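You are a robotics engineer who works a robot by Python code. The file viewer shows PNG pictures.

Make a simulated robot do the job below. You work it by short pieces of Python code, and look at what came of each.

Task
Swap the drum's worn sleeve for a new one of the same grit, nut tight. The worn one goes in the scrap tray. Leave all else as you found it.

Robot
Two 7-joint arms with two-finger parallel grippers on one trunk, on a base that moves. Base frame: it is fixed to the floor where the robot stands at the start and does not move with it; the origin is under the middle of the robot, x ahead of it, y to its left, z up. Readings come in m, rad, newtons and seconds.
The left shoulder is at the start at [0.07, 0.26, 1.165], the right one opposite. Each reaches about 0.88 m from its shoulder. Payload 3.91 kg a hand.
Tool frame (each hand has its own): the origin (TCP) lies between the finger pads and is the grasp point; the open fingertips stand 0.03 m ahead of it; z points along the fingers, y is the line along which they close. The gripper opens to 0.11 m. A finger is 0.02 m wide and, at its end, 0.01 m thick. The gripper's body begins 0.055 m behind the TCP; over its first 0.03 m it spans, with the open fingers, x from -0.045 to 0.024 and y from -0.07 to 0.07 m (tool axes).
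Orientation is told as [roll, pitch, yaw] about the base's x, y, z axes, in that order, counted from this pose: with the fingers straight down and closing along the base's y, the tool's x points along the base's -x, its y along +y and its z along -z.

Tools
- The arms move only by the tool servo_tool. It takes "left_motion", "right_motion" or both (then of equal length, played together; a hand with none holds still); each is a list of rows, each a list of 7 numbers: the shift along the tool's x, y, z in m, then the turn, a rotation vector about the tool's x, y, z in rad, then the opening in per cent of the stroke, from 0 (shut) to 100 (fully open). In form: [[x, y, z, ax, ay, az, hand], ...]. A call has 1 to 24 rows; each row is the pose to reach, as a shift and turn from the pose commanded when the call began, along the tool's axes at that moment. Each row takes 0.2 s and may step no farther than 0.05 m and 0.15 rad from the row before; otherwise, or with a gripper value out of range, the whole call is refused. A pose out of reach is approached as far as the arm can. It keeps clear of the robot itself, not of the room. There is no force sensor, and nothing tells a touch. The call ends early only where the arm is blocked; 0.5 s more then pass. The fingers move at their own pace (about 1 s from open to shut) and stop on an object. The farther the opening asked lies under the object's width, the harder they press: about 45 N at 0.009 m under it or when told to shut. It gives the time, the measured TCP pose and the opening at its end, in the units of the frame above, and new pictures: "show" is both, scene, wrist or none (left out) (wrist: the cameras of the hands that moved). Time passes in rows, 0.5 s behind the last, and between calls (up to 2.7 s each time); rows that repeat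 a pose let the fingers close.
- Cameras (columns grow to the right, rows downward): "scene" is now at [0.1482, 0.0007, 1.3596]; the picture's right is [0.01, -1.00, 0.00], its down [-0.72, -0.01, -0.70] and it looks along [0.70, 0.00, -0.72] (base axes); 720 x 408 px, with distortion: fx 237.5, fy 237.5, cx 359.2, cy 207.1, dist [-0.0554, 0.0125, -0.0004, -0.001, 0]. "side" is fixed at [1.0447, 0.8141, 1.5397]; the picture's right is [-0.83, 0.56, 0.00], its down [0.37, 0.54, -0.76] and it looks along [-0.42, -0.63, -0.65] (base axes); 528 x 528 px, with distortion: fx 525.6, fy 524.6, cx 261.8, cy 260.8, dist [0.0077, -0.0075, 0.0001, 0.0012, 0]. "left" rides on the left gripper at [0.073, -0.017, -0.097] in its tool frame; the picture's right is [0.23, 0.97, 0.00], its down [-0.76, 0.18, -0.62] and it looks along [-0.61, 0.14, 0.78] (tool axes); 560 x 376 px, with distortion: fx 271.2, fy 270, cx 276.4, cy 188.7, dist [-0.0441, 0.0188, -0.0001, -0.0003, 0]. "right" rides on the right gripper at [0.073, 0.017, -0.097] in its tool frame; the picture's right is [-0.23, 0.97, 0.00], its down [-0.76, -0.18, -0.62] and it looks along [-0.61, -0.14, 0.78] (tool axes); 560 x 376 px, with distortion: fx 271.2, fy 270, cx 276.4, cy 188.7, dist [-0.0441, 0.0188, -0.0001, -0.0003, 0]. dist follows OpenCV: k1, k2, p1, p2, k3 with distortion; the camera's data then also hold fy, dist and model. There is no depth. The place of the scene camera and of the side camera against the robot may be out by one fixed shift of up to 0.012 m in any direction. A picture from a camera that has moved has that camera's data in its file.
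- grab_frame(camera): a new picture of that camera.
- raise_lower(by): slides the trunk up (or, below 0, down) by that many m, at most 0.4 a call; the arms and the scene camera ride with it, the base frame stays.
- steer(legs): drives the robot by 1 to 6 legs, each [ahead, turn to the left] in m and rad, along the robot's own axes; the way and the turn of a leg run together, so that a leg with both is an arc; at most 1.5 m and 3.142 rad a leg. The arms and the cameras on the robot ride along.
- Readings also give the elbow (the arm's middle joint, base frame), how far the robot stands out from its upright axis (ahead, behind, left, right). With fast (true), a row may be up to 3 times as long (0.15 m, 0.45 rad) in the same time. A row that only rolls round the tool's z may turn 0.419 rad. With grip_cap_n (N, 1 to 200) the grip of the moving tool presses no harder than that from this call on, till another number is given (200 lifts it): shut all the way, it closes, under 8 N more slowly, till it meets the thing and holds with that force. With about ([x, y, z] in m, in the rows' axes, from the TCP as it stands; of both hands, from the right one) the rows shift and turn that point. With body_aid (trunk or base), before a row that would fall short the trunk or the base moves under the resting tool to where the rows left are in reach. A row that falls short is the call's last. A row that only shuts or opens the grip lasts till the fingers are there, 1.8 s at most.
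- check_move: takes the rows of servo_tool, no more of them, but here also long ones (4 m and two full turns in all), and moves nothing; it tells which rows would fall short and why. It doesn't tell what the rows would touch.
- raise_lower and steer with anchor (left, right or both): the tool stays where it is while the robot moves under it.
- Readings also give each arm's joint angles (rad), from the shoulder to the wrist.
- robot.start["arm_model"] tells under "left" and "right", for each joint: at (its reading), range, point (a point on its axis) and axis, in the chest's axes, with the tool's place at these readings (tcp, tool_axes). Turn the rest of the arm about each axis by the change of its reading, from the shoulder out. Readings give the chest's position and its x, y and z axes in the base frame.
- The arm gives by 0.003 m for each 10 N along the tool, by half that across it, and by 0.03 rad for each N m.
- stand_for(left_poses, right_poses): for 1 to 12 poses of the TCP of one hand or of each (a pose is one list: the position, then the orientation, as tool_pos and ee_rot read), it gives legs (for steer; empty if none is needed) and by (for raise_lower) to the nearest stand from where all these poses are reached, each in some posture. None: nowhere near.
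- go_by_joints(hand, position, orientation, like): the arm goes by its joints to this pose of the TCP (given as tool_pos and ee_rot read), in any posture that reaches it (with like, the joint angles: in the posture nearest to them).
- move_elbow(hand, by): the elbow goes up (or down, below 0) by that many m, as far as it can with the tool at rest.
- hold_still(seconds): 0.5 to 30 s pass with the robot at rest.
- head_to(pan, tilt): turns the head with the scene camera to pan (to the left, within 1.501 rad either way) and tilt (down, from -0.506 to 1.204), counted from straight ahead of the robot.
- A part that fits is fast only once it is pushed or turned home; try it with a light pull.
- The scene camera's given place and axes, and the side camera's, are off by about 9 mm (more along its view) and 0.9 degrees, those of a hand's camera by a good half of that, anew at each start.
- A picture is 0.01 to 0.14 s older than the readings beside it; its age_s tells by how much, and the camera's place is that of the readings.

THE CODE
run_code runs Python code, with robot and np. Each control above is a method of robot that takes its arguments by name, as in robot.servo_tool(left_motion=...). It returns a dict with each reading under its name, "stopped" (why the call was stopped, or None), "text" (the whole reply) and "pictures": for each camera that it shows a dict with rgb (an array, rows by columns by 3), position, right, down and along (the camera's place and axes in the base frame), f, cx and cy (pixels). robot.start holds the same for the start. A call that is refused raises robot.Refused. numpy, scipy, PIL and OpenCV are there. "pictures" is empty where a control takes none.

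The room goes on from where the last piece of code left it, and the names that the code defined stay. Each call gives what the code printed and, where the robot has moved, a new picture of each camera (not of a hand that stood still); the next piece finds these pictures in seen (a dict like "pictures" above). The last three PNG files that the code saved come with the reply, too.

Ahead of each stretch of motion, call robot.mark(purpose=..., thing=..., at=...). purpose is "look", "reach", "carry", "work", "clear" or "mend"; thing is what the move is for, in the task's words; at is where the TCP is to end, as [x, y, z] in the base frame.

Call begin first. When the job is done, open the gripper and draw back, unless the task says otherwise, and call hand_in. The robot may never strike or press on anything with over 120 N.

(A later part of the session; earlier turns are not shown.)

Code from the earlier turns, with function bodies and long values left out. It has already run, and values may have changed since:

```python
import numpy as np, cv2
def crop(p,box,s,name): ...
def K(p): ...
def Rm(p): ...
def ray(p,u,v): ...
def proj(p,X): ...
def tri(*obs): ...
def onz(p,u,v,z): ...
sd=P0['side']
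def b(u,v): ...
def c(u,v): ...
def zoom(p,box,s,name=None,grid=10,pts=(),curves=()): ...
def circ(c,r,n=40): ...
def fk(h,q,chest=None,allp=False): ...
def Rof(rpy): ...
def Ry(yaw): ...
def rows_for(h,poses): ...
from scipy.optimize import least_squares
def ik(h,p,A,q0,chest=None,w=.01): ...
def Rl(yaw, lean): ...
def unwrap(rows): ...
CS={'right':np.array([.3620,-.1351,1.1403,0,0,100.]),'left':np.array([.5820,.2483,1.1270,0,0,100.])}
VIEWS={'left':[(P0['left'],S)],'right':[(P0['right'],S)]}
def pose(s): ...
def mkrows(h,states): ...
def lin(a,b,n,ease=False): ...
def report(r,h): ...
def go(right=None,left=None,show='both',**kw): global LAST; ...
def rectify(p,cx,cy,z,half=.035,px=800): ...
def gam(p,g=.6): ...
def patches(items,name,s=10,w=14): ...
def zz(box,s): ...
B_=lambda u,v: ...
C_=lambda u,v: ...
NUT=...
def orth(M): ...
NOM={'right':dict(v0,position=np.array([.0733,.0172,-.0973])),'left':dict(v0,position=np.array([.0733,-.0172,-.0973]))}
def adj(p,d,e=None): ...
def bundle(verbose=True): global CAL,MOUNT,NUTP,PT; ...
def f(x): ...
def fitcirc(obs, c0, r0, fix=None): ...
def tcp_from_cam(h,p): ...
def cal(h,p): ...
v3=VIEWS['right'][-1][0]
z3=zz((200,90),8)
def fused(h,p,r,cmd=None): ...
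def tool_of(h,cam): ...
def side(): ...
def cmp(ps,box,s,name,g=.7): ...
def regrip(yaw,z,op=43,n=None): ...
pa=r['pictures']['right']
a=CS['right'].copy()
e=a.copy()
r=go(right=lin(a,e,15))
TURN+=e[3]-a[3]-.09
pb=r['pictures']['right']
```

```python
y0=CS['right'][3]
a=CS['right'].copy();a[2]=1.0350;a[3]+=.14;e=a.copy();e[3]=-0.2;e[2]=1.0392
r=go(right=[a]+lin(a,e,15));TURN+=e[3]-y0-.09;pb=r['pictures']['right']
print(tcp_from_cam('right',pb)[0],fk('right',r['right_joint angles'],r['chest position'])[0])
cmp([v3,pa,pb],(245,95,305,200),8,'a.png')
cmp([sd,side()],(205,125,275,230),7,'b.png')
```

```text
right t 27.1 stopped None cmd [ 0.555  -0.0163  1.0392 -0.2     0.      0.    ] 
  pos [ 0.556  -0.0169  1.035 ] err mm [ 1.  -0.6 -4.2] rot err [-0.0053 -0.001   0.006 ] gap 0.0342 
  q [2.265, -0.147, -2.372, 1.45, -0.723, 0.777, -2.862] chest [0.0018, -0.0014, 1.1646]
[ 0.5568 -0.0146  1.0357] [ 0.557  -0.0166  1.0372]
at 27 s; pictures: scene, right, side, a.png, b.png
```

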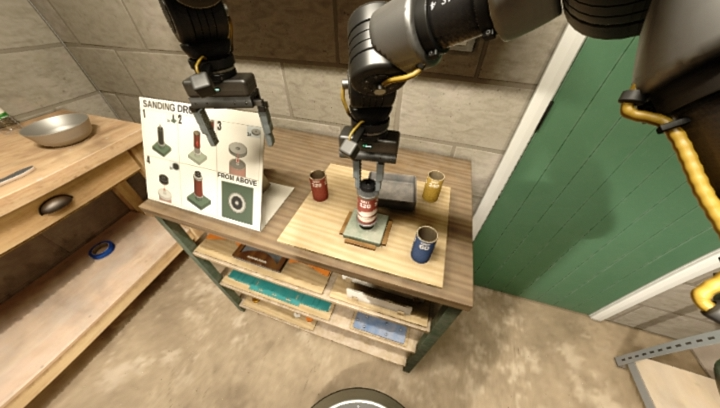

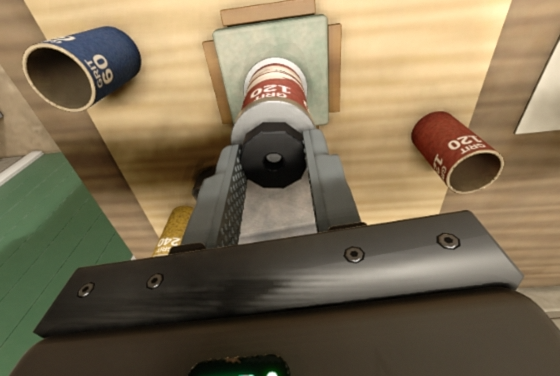

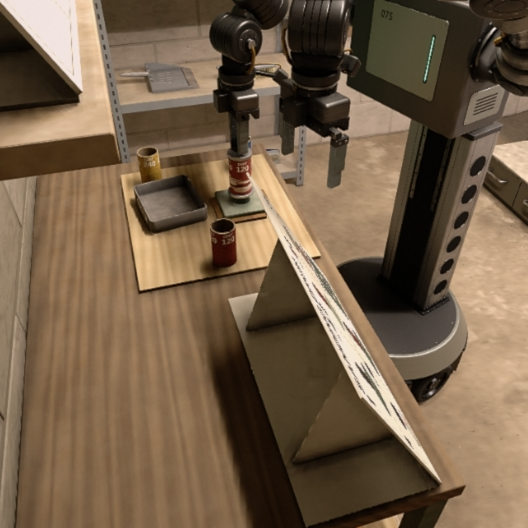

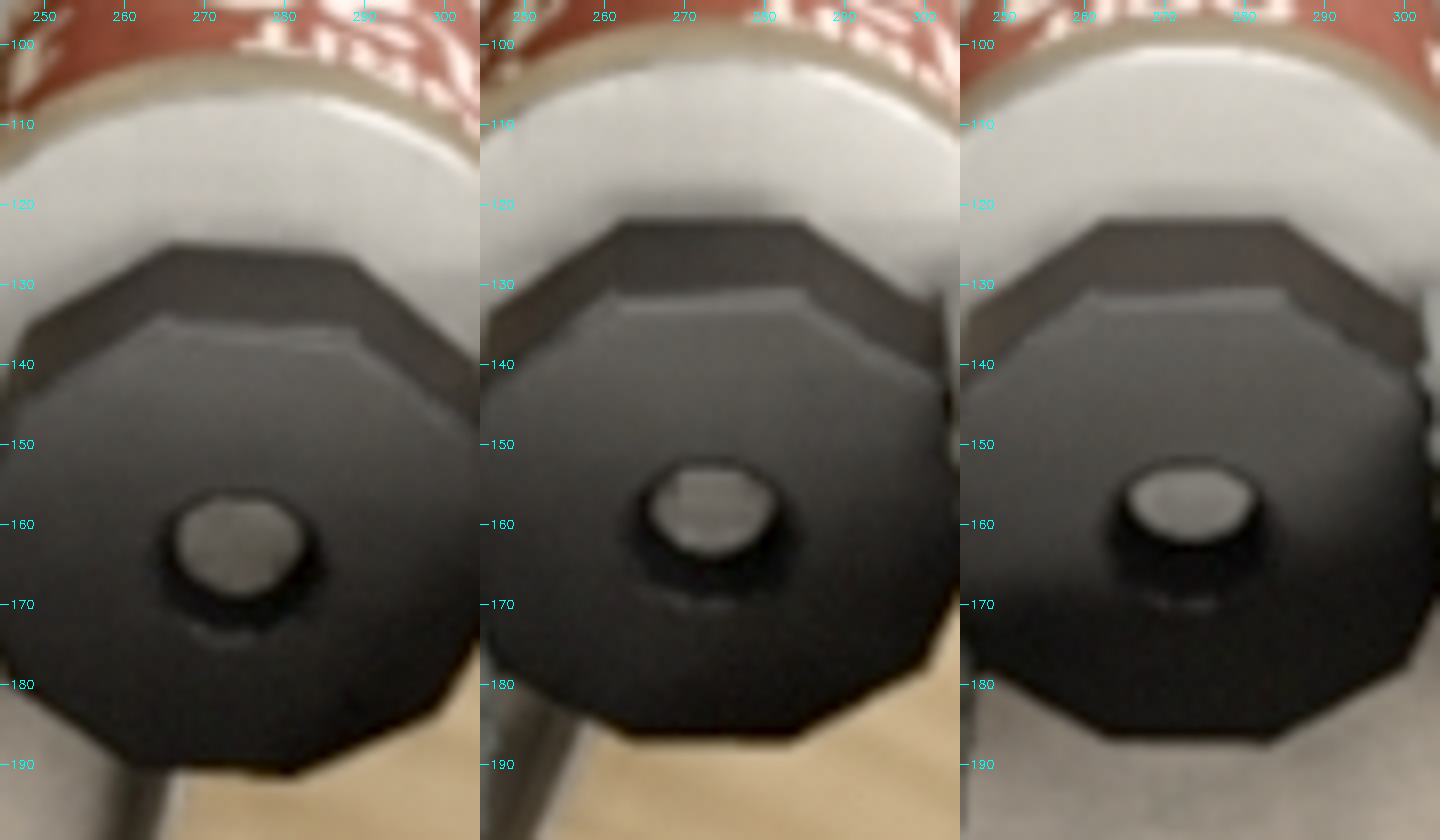

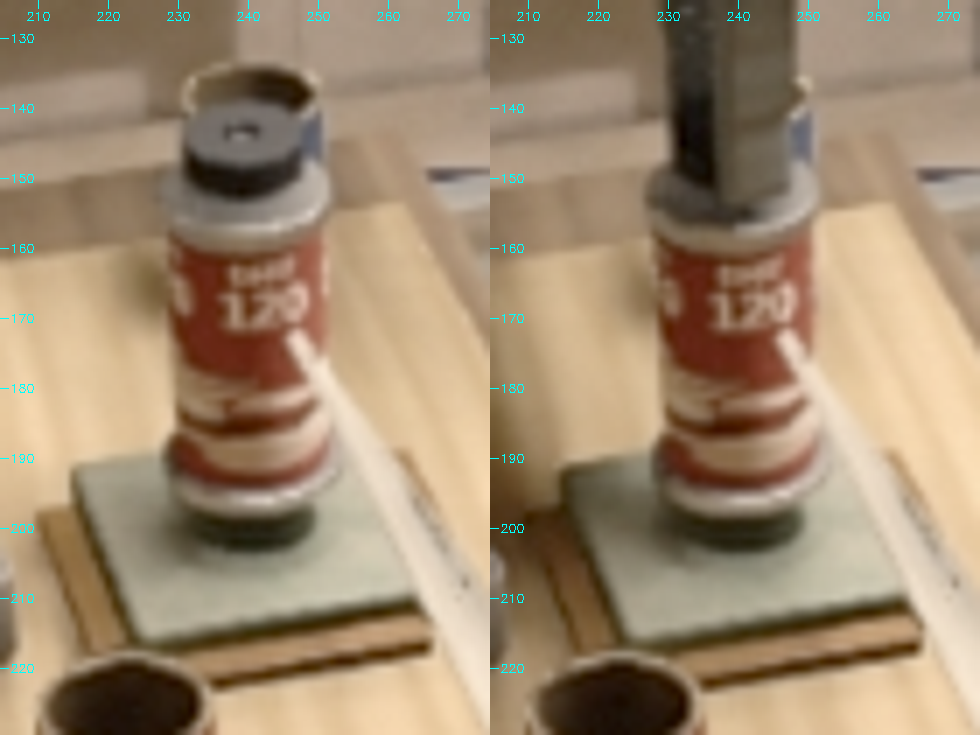

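```python
TC={h:adj(NOM[h],MOUNT[h]) for h in MOUNT if h in NOM}
zq=zz((245,95),8)
def nut_in_tool(top,low):
    def f(x):
        t=x[3]+np.arange(10)*np.pi/5;res=[]
        for L,dz in((top,0),(low,x[4])):
            U=proj(TC['right'],np.c_[x[0]+.0184*np.cos(t),x[1]+.0184*np.sin(t),0*t+x[2]+dz])
            for q in L:res+=list(U[np.argmin(np.linalg.norm(U-q,axis=1))]-q)
        return res
    s=least_squares(f,[0,0,.019,0,.01],x_scale=1e-3);return s.x,np.abs(s.fun).max()
print('first grip',nut_in_tool(NUT['v3'],[z3(531,284),z3(712,298),z3(836,407),z3(388,362)]))
print('now',nut_in_tool([zq(1090-960,292),zq(1286-960,290),zq(1412-960,382),zq(1402-960,668),zq(1275-960,744),zq(1105-960,742)],[zq(1102-960,219),zq(1285-960,220)]))
```

```text
first grip (array([-0.0004,  0.0002,  0.0174,  0.0002,  0.0102]), np.float64(0.754594771394892))
now (array([ 0.0006, -0.0002,  0.0199, -0.0881,  0.0103]), np.float64(1.475583427886022))
at 27 s; pictures: none, as the robot has not moved
```

```python
def regrip(yaw,z,op=43):
    a=CS['right'].copy();a[2]=z;a[5]=op
    e=a.copy();e[3]=yaw;sg=np.sign(yaw-a[3])
    m=e.copy();m[3]-=sg*.33;m2=e.copy();m2[3]-=sg*.08
    n=int(np.ceil(abs(m[3]-a[3])/.41))
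    c_=e.copy();c_[5]=0
    return [a]+lin(a,m,n)+[m2,e,e,c_]
def zest(r,h='right'):
    return np.mean([tcp_from_cam(h,r['pictures'][h])[0],fk(h,r[h+'_joint angles'],r['chest position'])[0],r[h+'_tool_pos']],0)
robot.mark(purpose='work',thing='nut',at=[.555,-.016,1.037])
r=go(right=regrip(-5.767,1.0328));pa=r['pictures']['right'];zn=zest(r);print(zn)
if not r['stopped'] and abs(r['right_finger_gap']-.0355)<.003:
    y0=CS['right'][3]
    a=CS['right'].copy();a[2]=zn[2];a[3]+=.14;e=a.copy();e[3]=-0.2;e[2]=zn[2]+.0042
    r=go(right=[a]+lin(a,e,14));TURN+=e[3]-y0;pb=r['pictures']['right'];print(zest(r))
    cmp([v3,pa,pb],(245,95,305,200),8,'a.png')
    cmp([sd,side()],(205,125,275,230),7,'b.png')
```

```text
right t 31.7 stopped None cmd [ 0.555  -0.0163  1.0328 -5.767   0.      0.    ] 
  pos [ 0.5546 -0.0155  1.0332] err mm [-0.4  0.8  0.4] rot err [-0.0012 -0.0019 -0.0032] gap 0.0342 
  q [2.059, -0.054, -1.979, 1.333, -1.267, 0.572, 2.431] chest [-0.0, -0.0003, 1.1646]
[ 0.5552 -0.0154  1.0339]
right t 35.2 stopped None cmd [ 0.555  -0.0163  1.0381 -0.2     0.      0.    ] 
  pos [ 0.5551 -0.015   1.0361] err mm [ 0.1    1.3   -1.979] rot err [-0.0006  0.0022  0.005 ] gap 0.0342 
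  q [2.276, -0.155, -2.405, 1.461, -0.667, 0.784, -2.833] chest [0.0004, 0.0001, 1.1651]
[ 0.5549 -0.0156  1.0356]
at 35 s; pictures: scene, side, a.png, b.png
```

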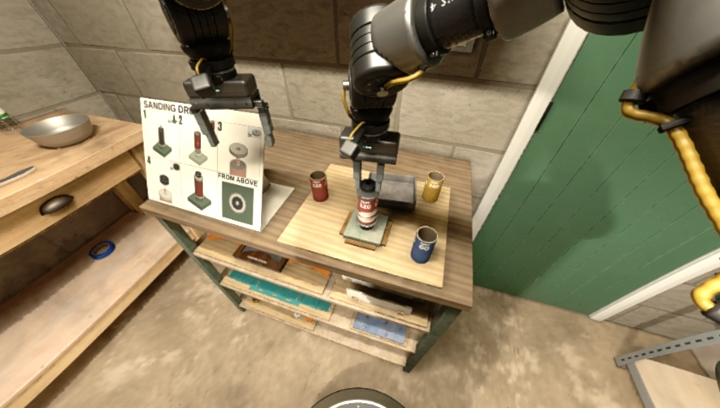

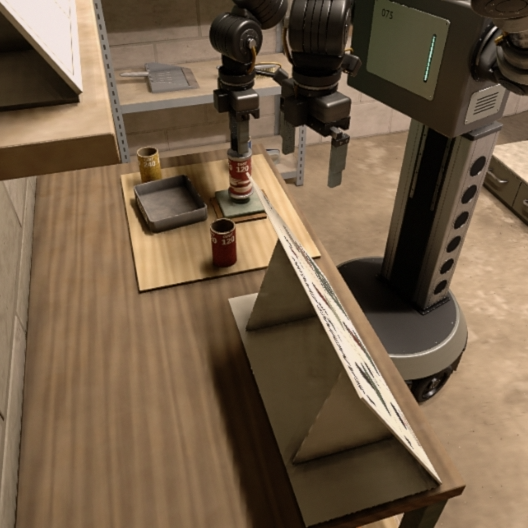

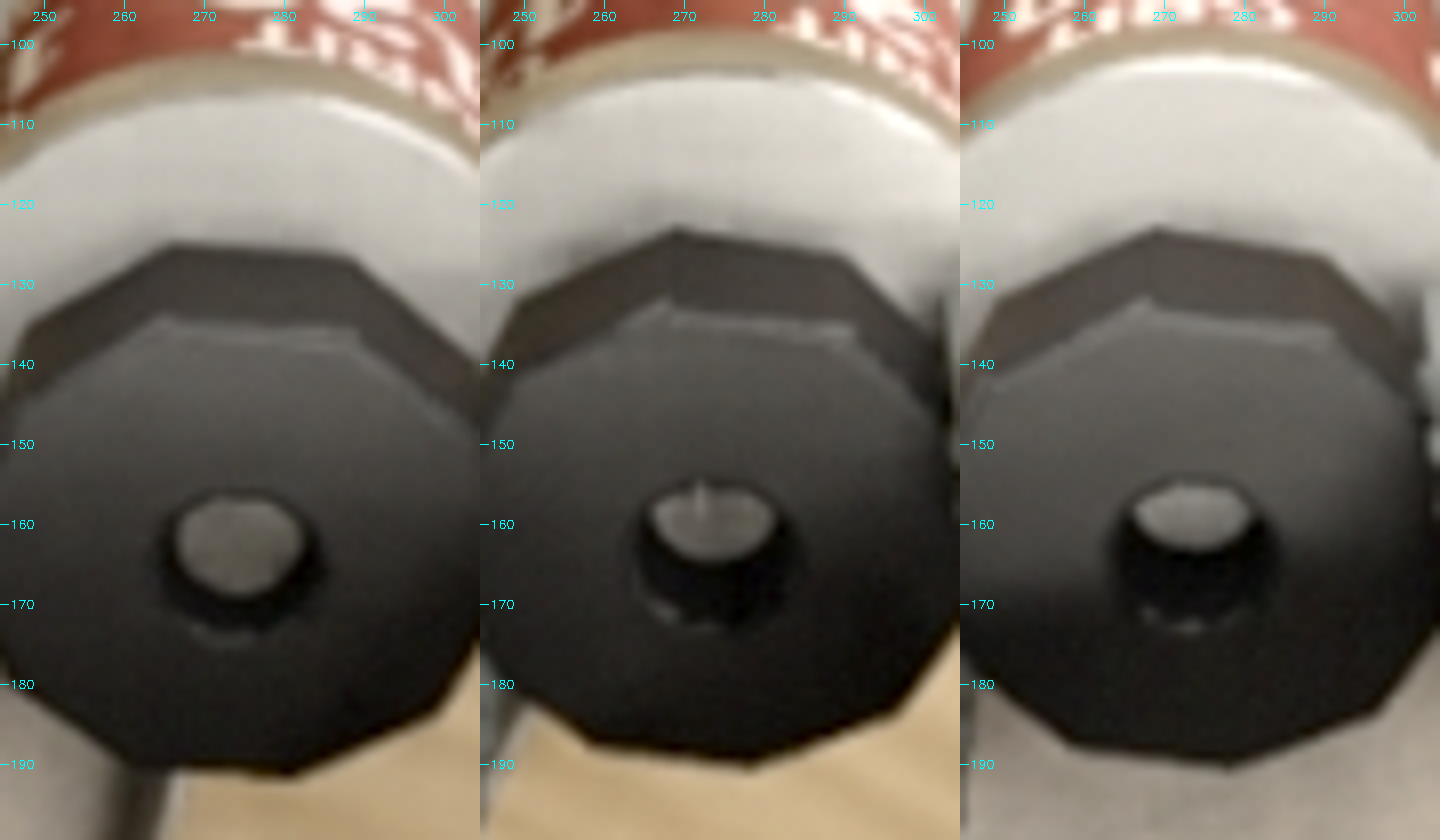

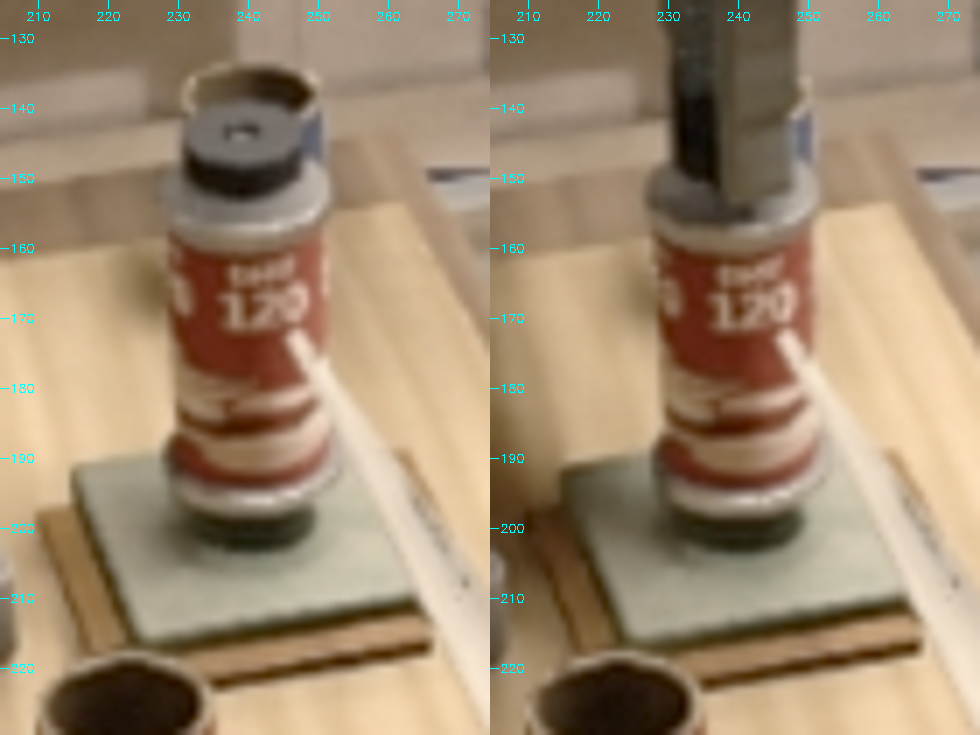

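```python
def stroke(zgrip):
    global TURN,pa,pb
    robot.mark(purpose='work',thing='nut',at=[.555,-.016,zgrip+.004])
    r=go(right=regrip(-0.2-9*np.pi/5,zgrip));pa=r['pictures']['right'];zn=zest(r);print(zn)
    if r['stopped'] or abs(r['right_finger_gap']-.0355)>.003: return
    y0=CS['right'][3]
    a=CS['right'].copy();a[2]=zn[2];a[3]+=.14;e=a.copy();e[3]=-0.2;e[2]=zn[2]+.0042
    r=go(right=[a]+lin(a,e,14));TURN+=e[3]-y0;pb=r['pictures']['right'];ze=zest(r);print(ze,'rise mm',(ze[2]-zn[2])*1000,'turns',TURN/2/np.pi)
    cmp([v3,pa,pb],(245,95,305,200),8,'a.png')
    cmp([sd,side()],(205,125,275,230),7,'b.png')
stroke(1.0338)
```

```text
right t 39.6 stopped None cmd [ 0.555  -0.0163  1.0338 -5.8549  0.      0.    ] 
  pos [ 0.5553 -0.0159  1.0348] err mm [0.3 0.4 1. ] rot err [-0.0017  0.0014  0.0007] gap 0.0357 
  q [2.077, -0.056, -2.011, 1.346, -1.227, 0.595, 2.536] chest [-0.0001, 0.0001, 1.1646]
[ 0.5552 -0.0159  1.0344]
right t 43.2 stopped None cmd [ 0.555  -0.0163  1.0386 -0.2     0.      0.    ] 
  pos [ 0.5558 -0.0161  1.0351] err mm [ 0.8     0.2    -3.5329] rot err [0.002  0.0047 0.009 ] gap 0.0355 
  q [2.278, -0.152, -2.407, 1.461, -0.663, 0.789, -2.836] chest [0.0013, 0.0003, 1.1654]
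[ 0.556  -0.016   1.0363] rise mm 1.8465660165298825 turns 3.5871508559788925
at 43 s; pictures: scene, side, a.png, b.png
```

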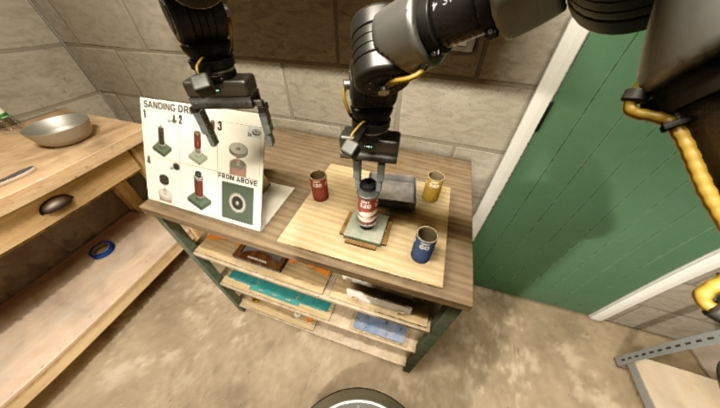

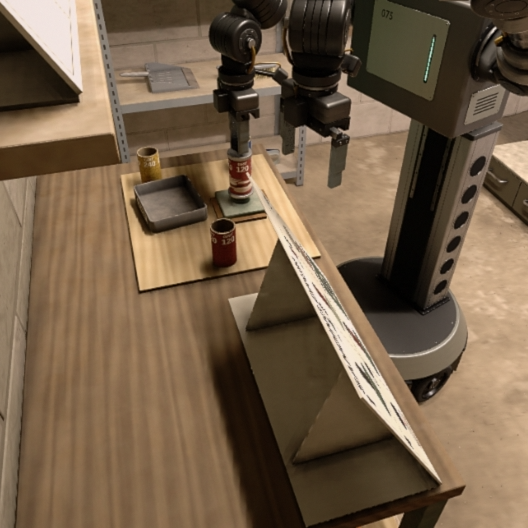

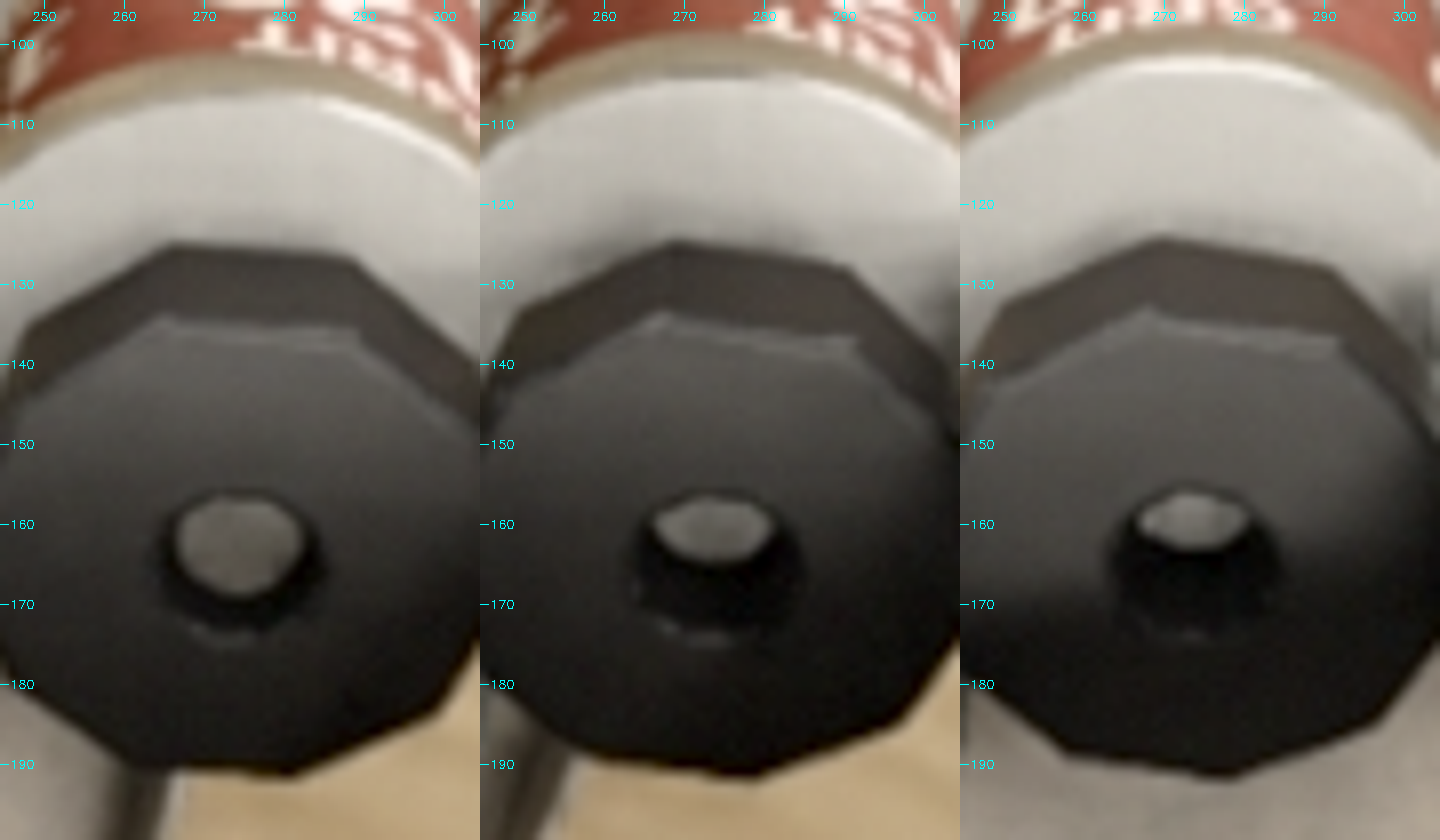

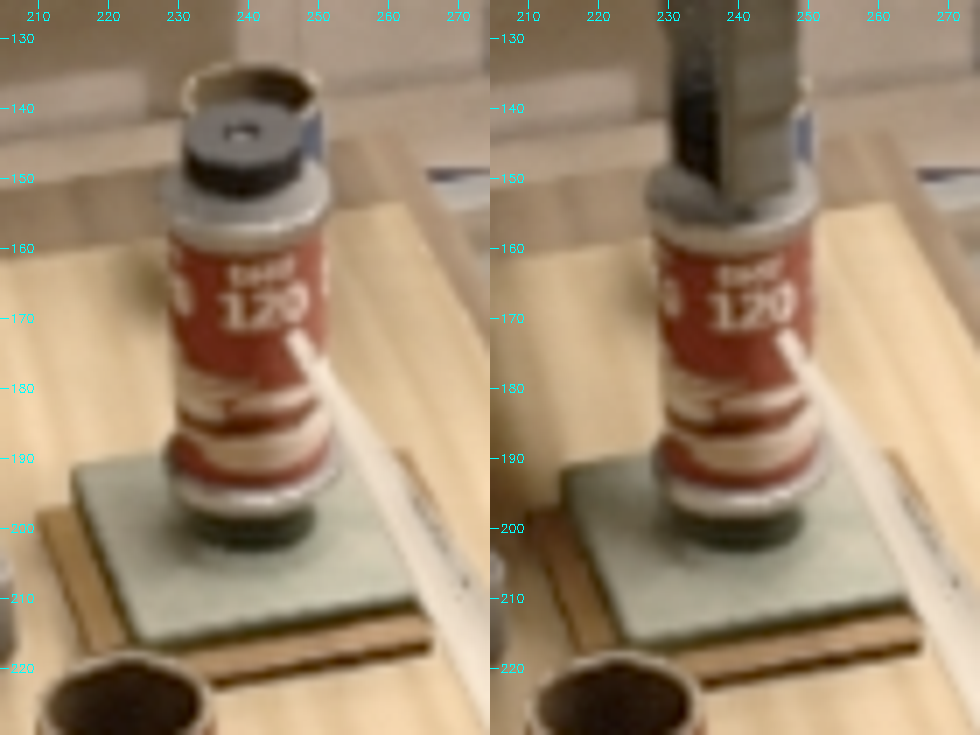

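```python
stroke(1.0351)
```

```text
right t 47.8 stopped None cmd [ 0.555  -0.0163  1.0351 -5.8549  0.      0.    ] 
  pos [ 0.5558 -0.0161  1.0349] err mm [ 0.8  0.2 -0.2] rot err [-0.0013  0.0005 -0.0043] gap 0.0366 
  q [2.08, -0.056, -2.005, 1.344, -1.236, 0.595, 2.536] chest [0.002, -0.0006, 1.1649]
[ 0.556  -0.0157  1.0359]
right t 51.2 stopped None cmd [ 0.555  -0.0163  1.0401 -0.2     0.      0.    ] 
  pos [ 0.5559 -0.0152  1.0409] err mm [0.9    1.1    0.8068] rot err [ 0.002  -0.0004  0.002 ] gap 0.0366 
  q [2.278, -0.143, -2.379, 1.456, -0.705, 0.787, -2.854] chest [-0.0009, 0.0008, 1.1635]
[ 0.5549 -0.0154  1.0413] rise mm 5.414653866031127 turns 4.487150855978893
at 51 s; pictures: scene, right, side, a.png, b.png
```

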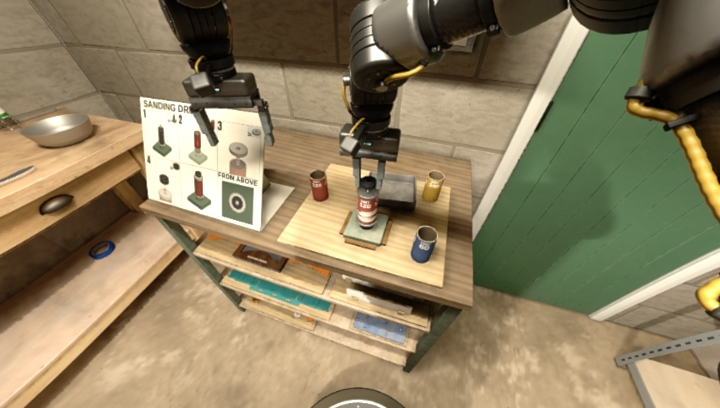

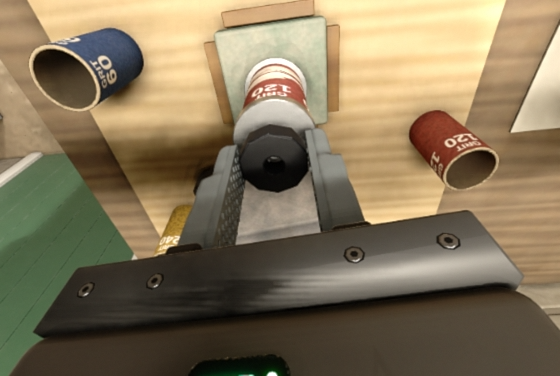

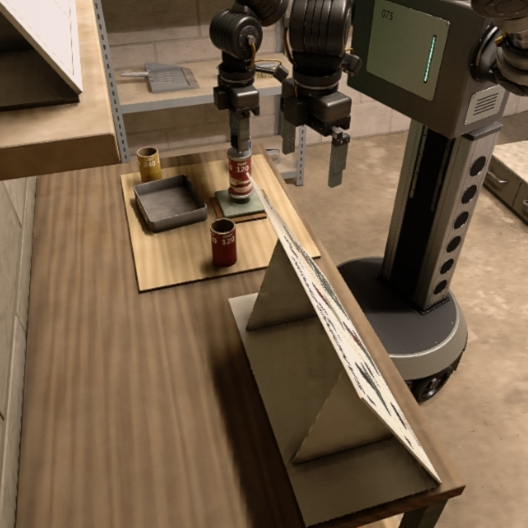

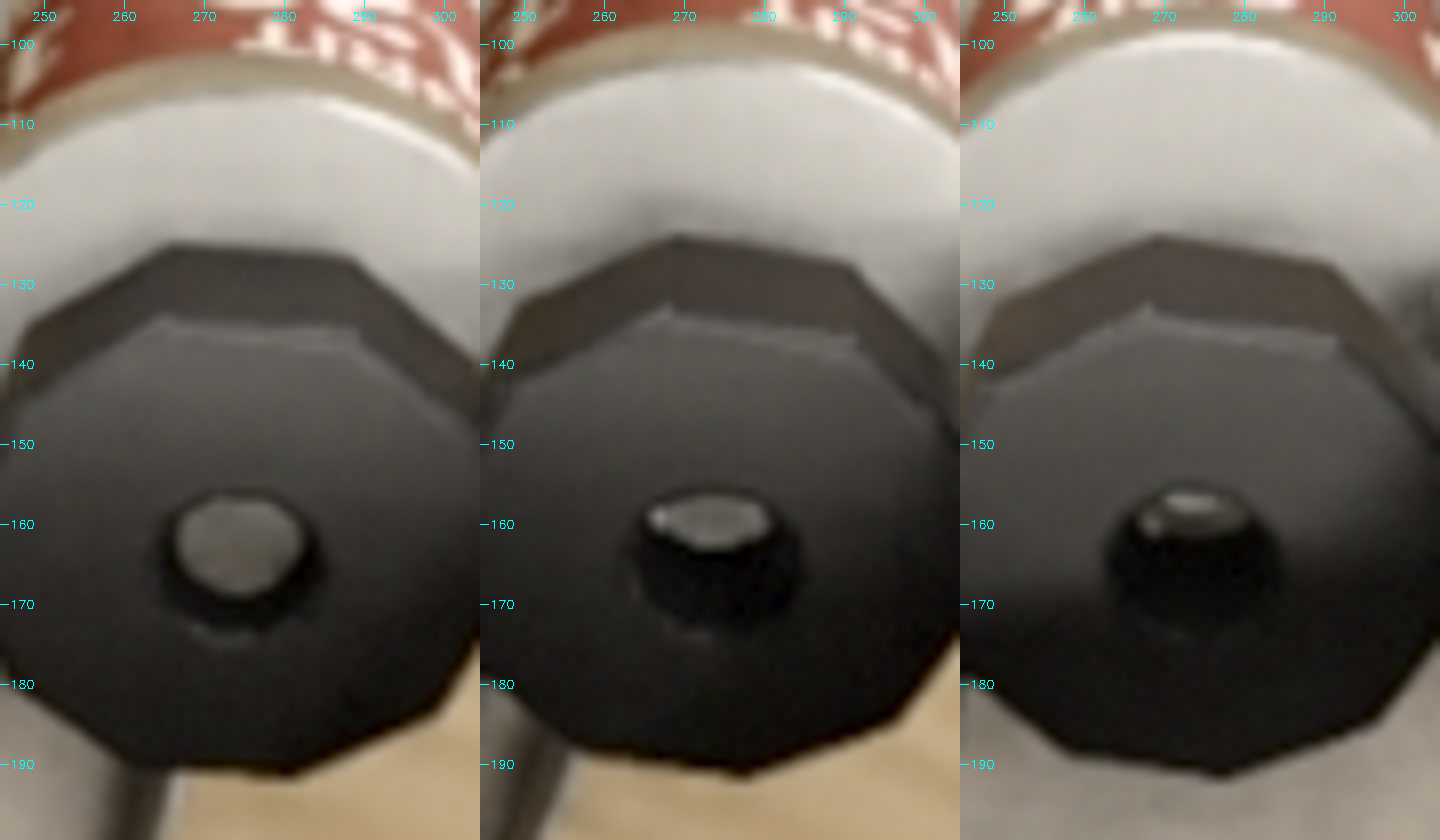

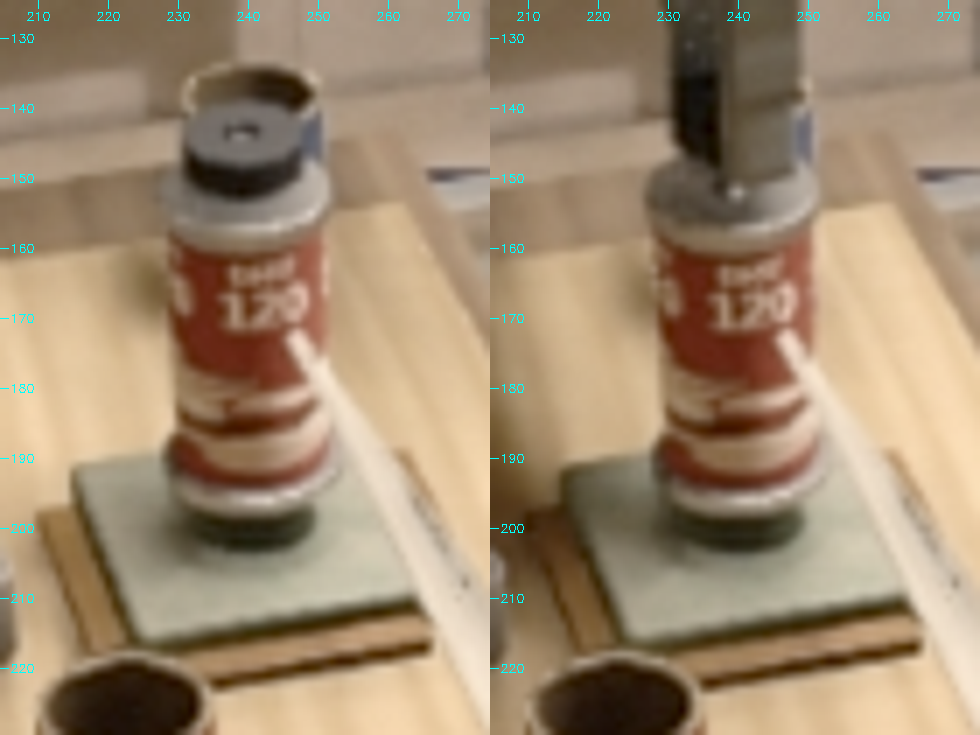

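```python
from scipy.interpolate import PchipInterpolator
def path(keys,ns):
    # smooth path through key states; ns rows per leg
    tk=np.r_[0,np.cumsum(ns)];f=PchipInterpolator(tk,np.array(keys,float),axis=0)
    return [f(i) for i in range(1,tk[-1]+1)]
def chk(h,L): print(robot.check_move(**{h+'_motion':mkrows(h,L)})['text'])
NUTFREE=(CS['right'].copy(),pb)
a=CS['right'].copy()
k1=a.copy();k1[2]=1.064
k2=np.array([.52,-.06,1.095,-.25,0,0]);k3=np.array([.41,-.21,1.105,-.4,0,0])
L=path([a,k1,k2,k3],[3,3,6]);chk('right',L)
robot.mark(purpose='carry',thing='nut',at=list(k3[:3]))
r=go(right=L)
cmp([pb,r['pictures']['right']],(215,95,335,205),6,'a.png')
sd2=side();cmp([sd,sd2],(205,125,275,230),7,'b.png')
sc2=robot.grab_frame(camera='scene')['pictures']['scene'];zoom(gam(sc2,.8),(345,172,390,235),16,'c.png')
```

```text
every row is in reach
right t 54.8 stopped None cmd [ 0.41  -0.21   1.105 -0.4    0.     0.   ] 
  pos [ 0.4098 -0.2089  1.1073] err mm [-0.2  1.1  2.3] rot err [-0.0017 -0.0015  0.004 ] gap 0.0366 
  q [2.55, 0.485, -2.183, 2.204, -0.998, 0.628, -2.679] chest [0.0006, 0.0004, 1.1664]
at 55 s; pictures: scene, right, side, a.png, b.png, c.png
```

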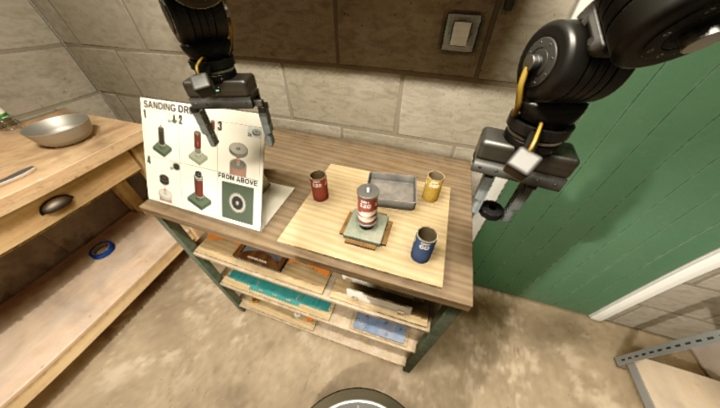

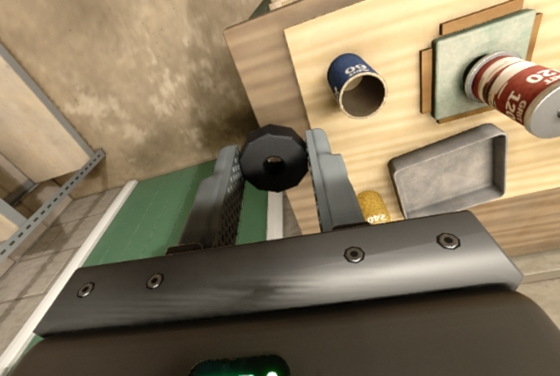

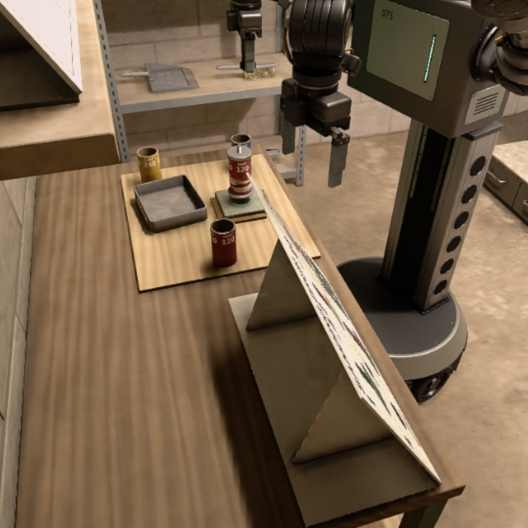

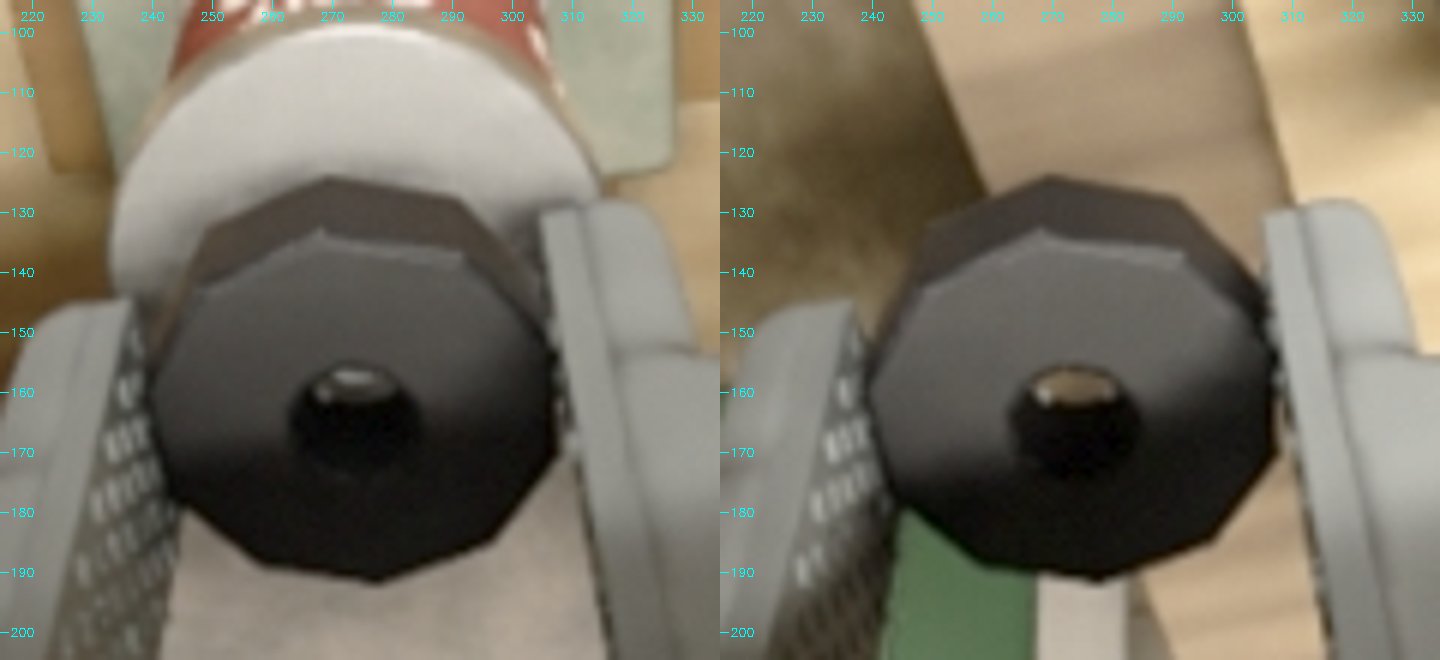

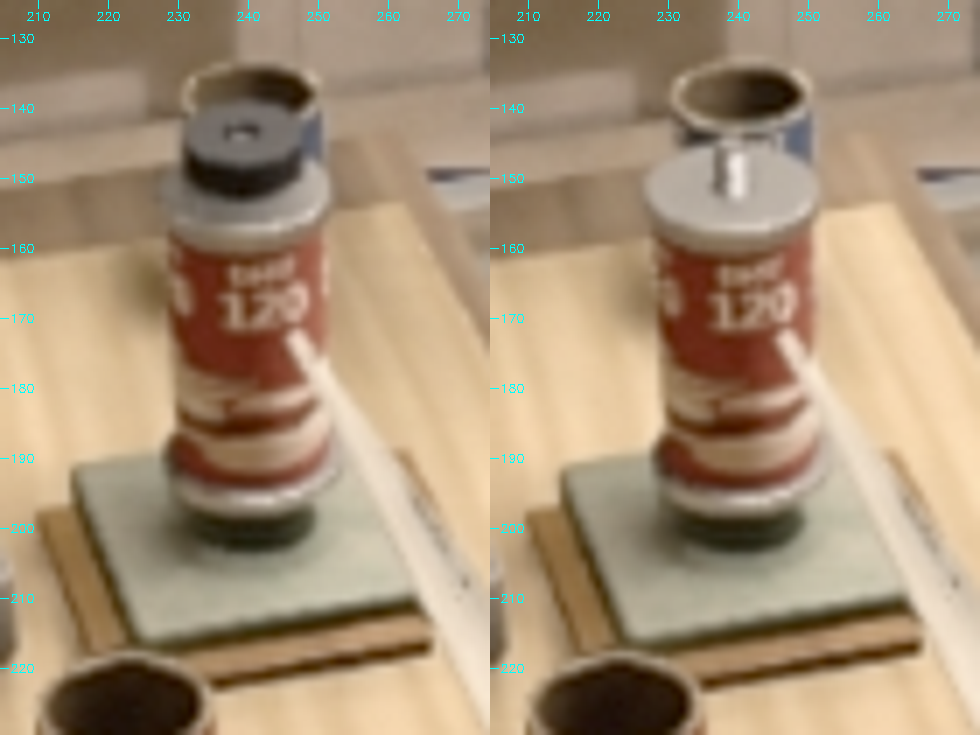

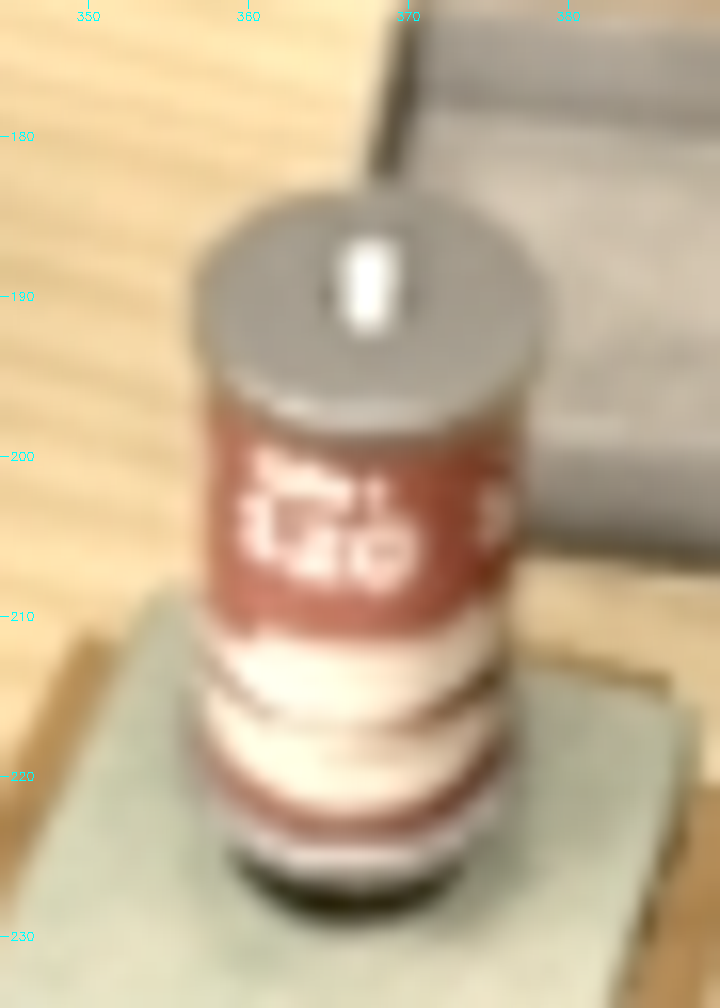

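```python
a=CS['left'].copy()
L=path([a,[.548,.13,1.125,0,0,80],[.555,-.016,1.07,0,0,60]],[11,13])
for i,s in enumerate(L): s[3]=-3.55*(i+1)/24
chk('left',L)
robot.mark(purpose='reach',thing='washer',at=[.555,-.016,1.02])
r=go(left=L)
l0=VIEWS['left'][0][0];l1=r['pictures']['left']
zoom(gam(l1,.7),(190,20,370,200),6,'a.png')
```

```text
every row is in reach
left t 60.5 stopped None cmd [ 0.555 -0.016  1.07  -3.55   0.    60.   ] 
  pos [ 0.5542 -0.016   1.0718] err mm [-0.8  0.   1.8] rot err [-0.0033  0.0025 -0.0022] gap 0.0661 
  q [2.265, -0.192, -2.274, 1.318, -0.881, 0.86, -0.41] chest [0.0002, -0.0011, 1.1648]
at 60 s; pictures: scene, left, side, a.png
```

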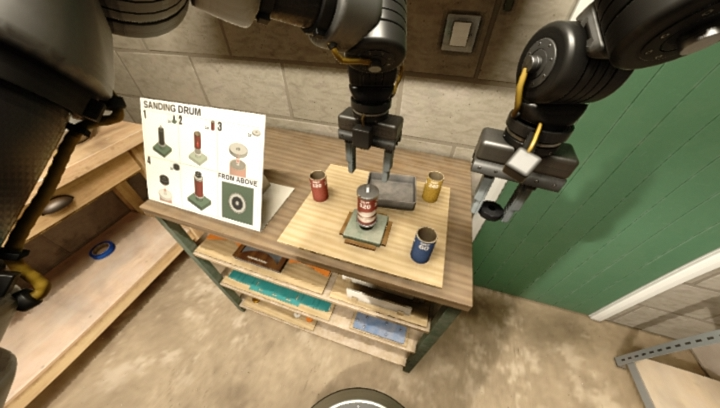

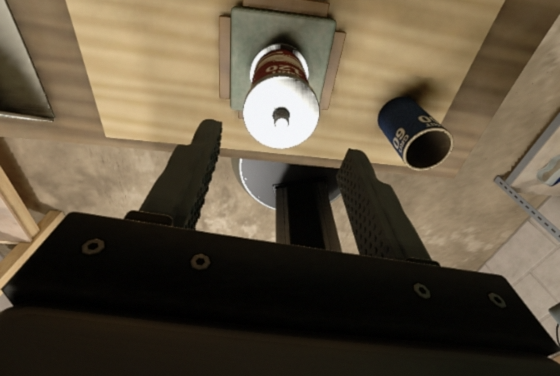

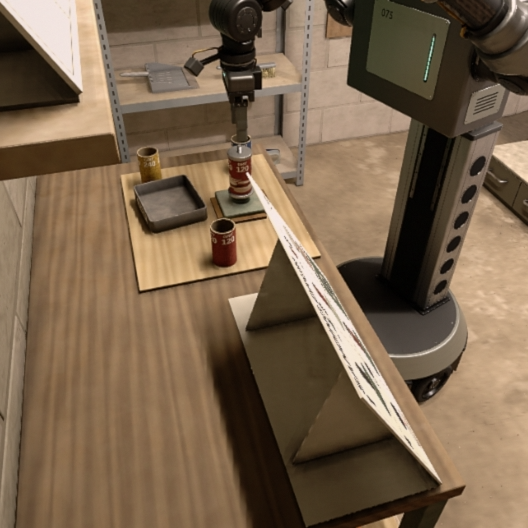

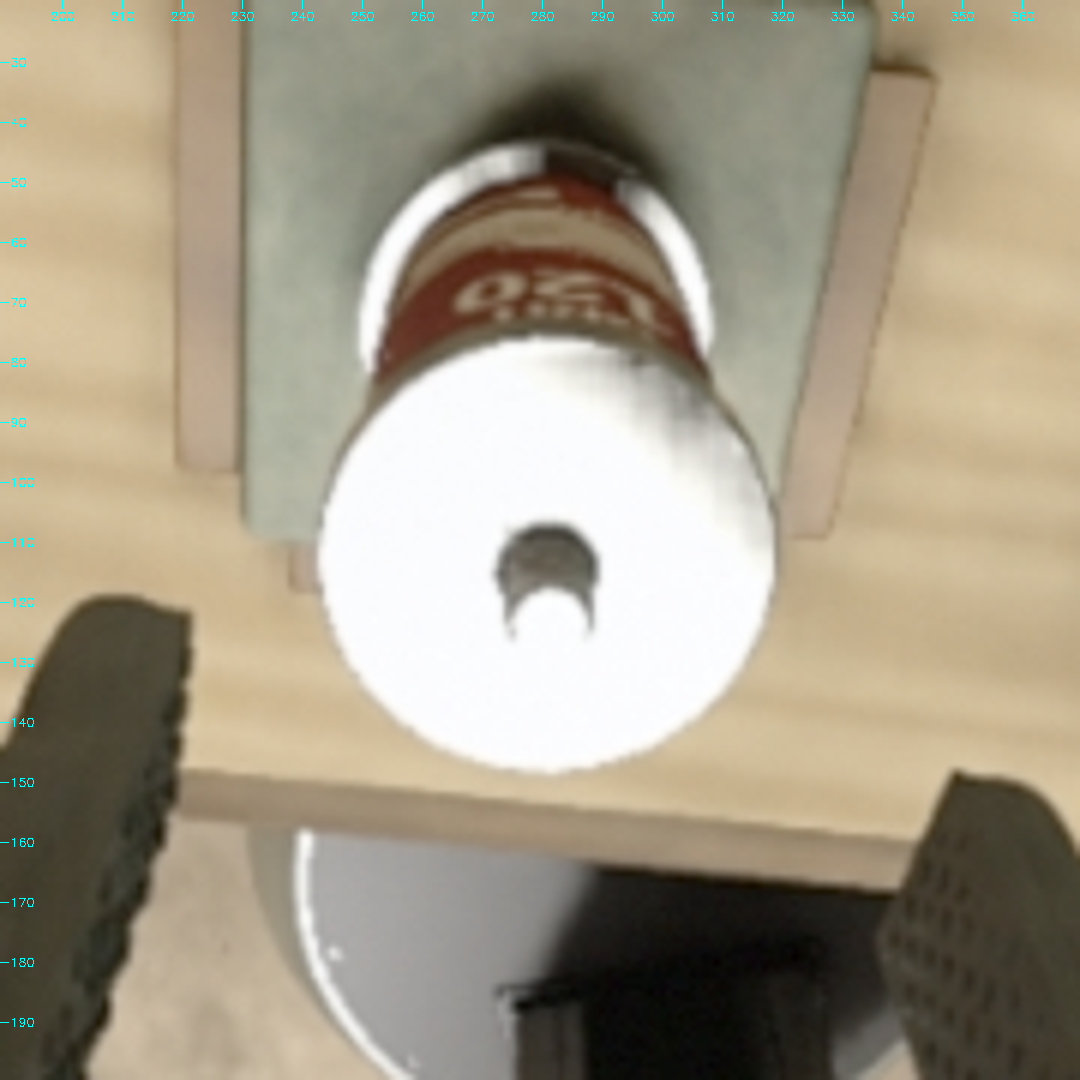

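```python
print(proj(l0,[PT[n] for n in('bFL','foot','cLn')]),proj(l1,[PT[n] for n in('bNL','bNR','blue')]))
patches([(l1,106,137),(l1,219,15),(l0,170,196),(l0,237,146),(l0,178,113),(l0,177,142),(l0,388,156),(l0,372,181),(l0,100,40),(l0,76,46),(l1,245,14),(l1,328,14)],'a.png')
zoom(gam(l1,.7),(370,90,460,180),10,'b.png')
zoom(gam(l0,.7),(0,0,200,160),6,'c.png')
```

```text
[[166.0602 193.2243]
 [233.9269 141.4909]
 [106.2344 -41.6632]] [[103.9227 134.1233]
 [415.3384 165.4235]
 [424.2951 148.725 ]]
at 60 s; pictures: a.png, b.png, c.png
```

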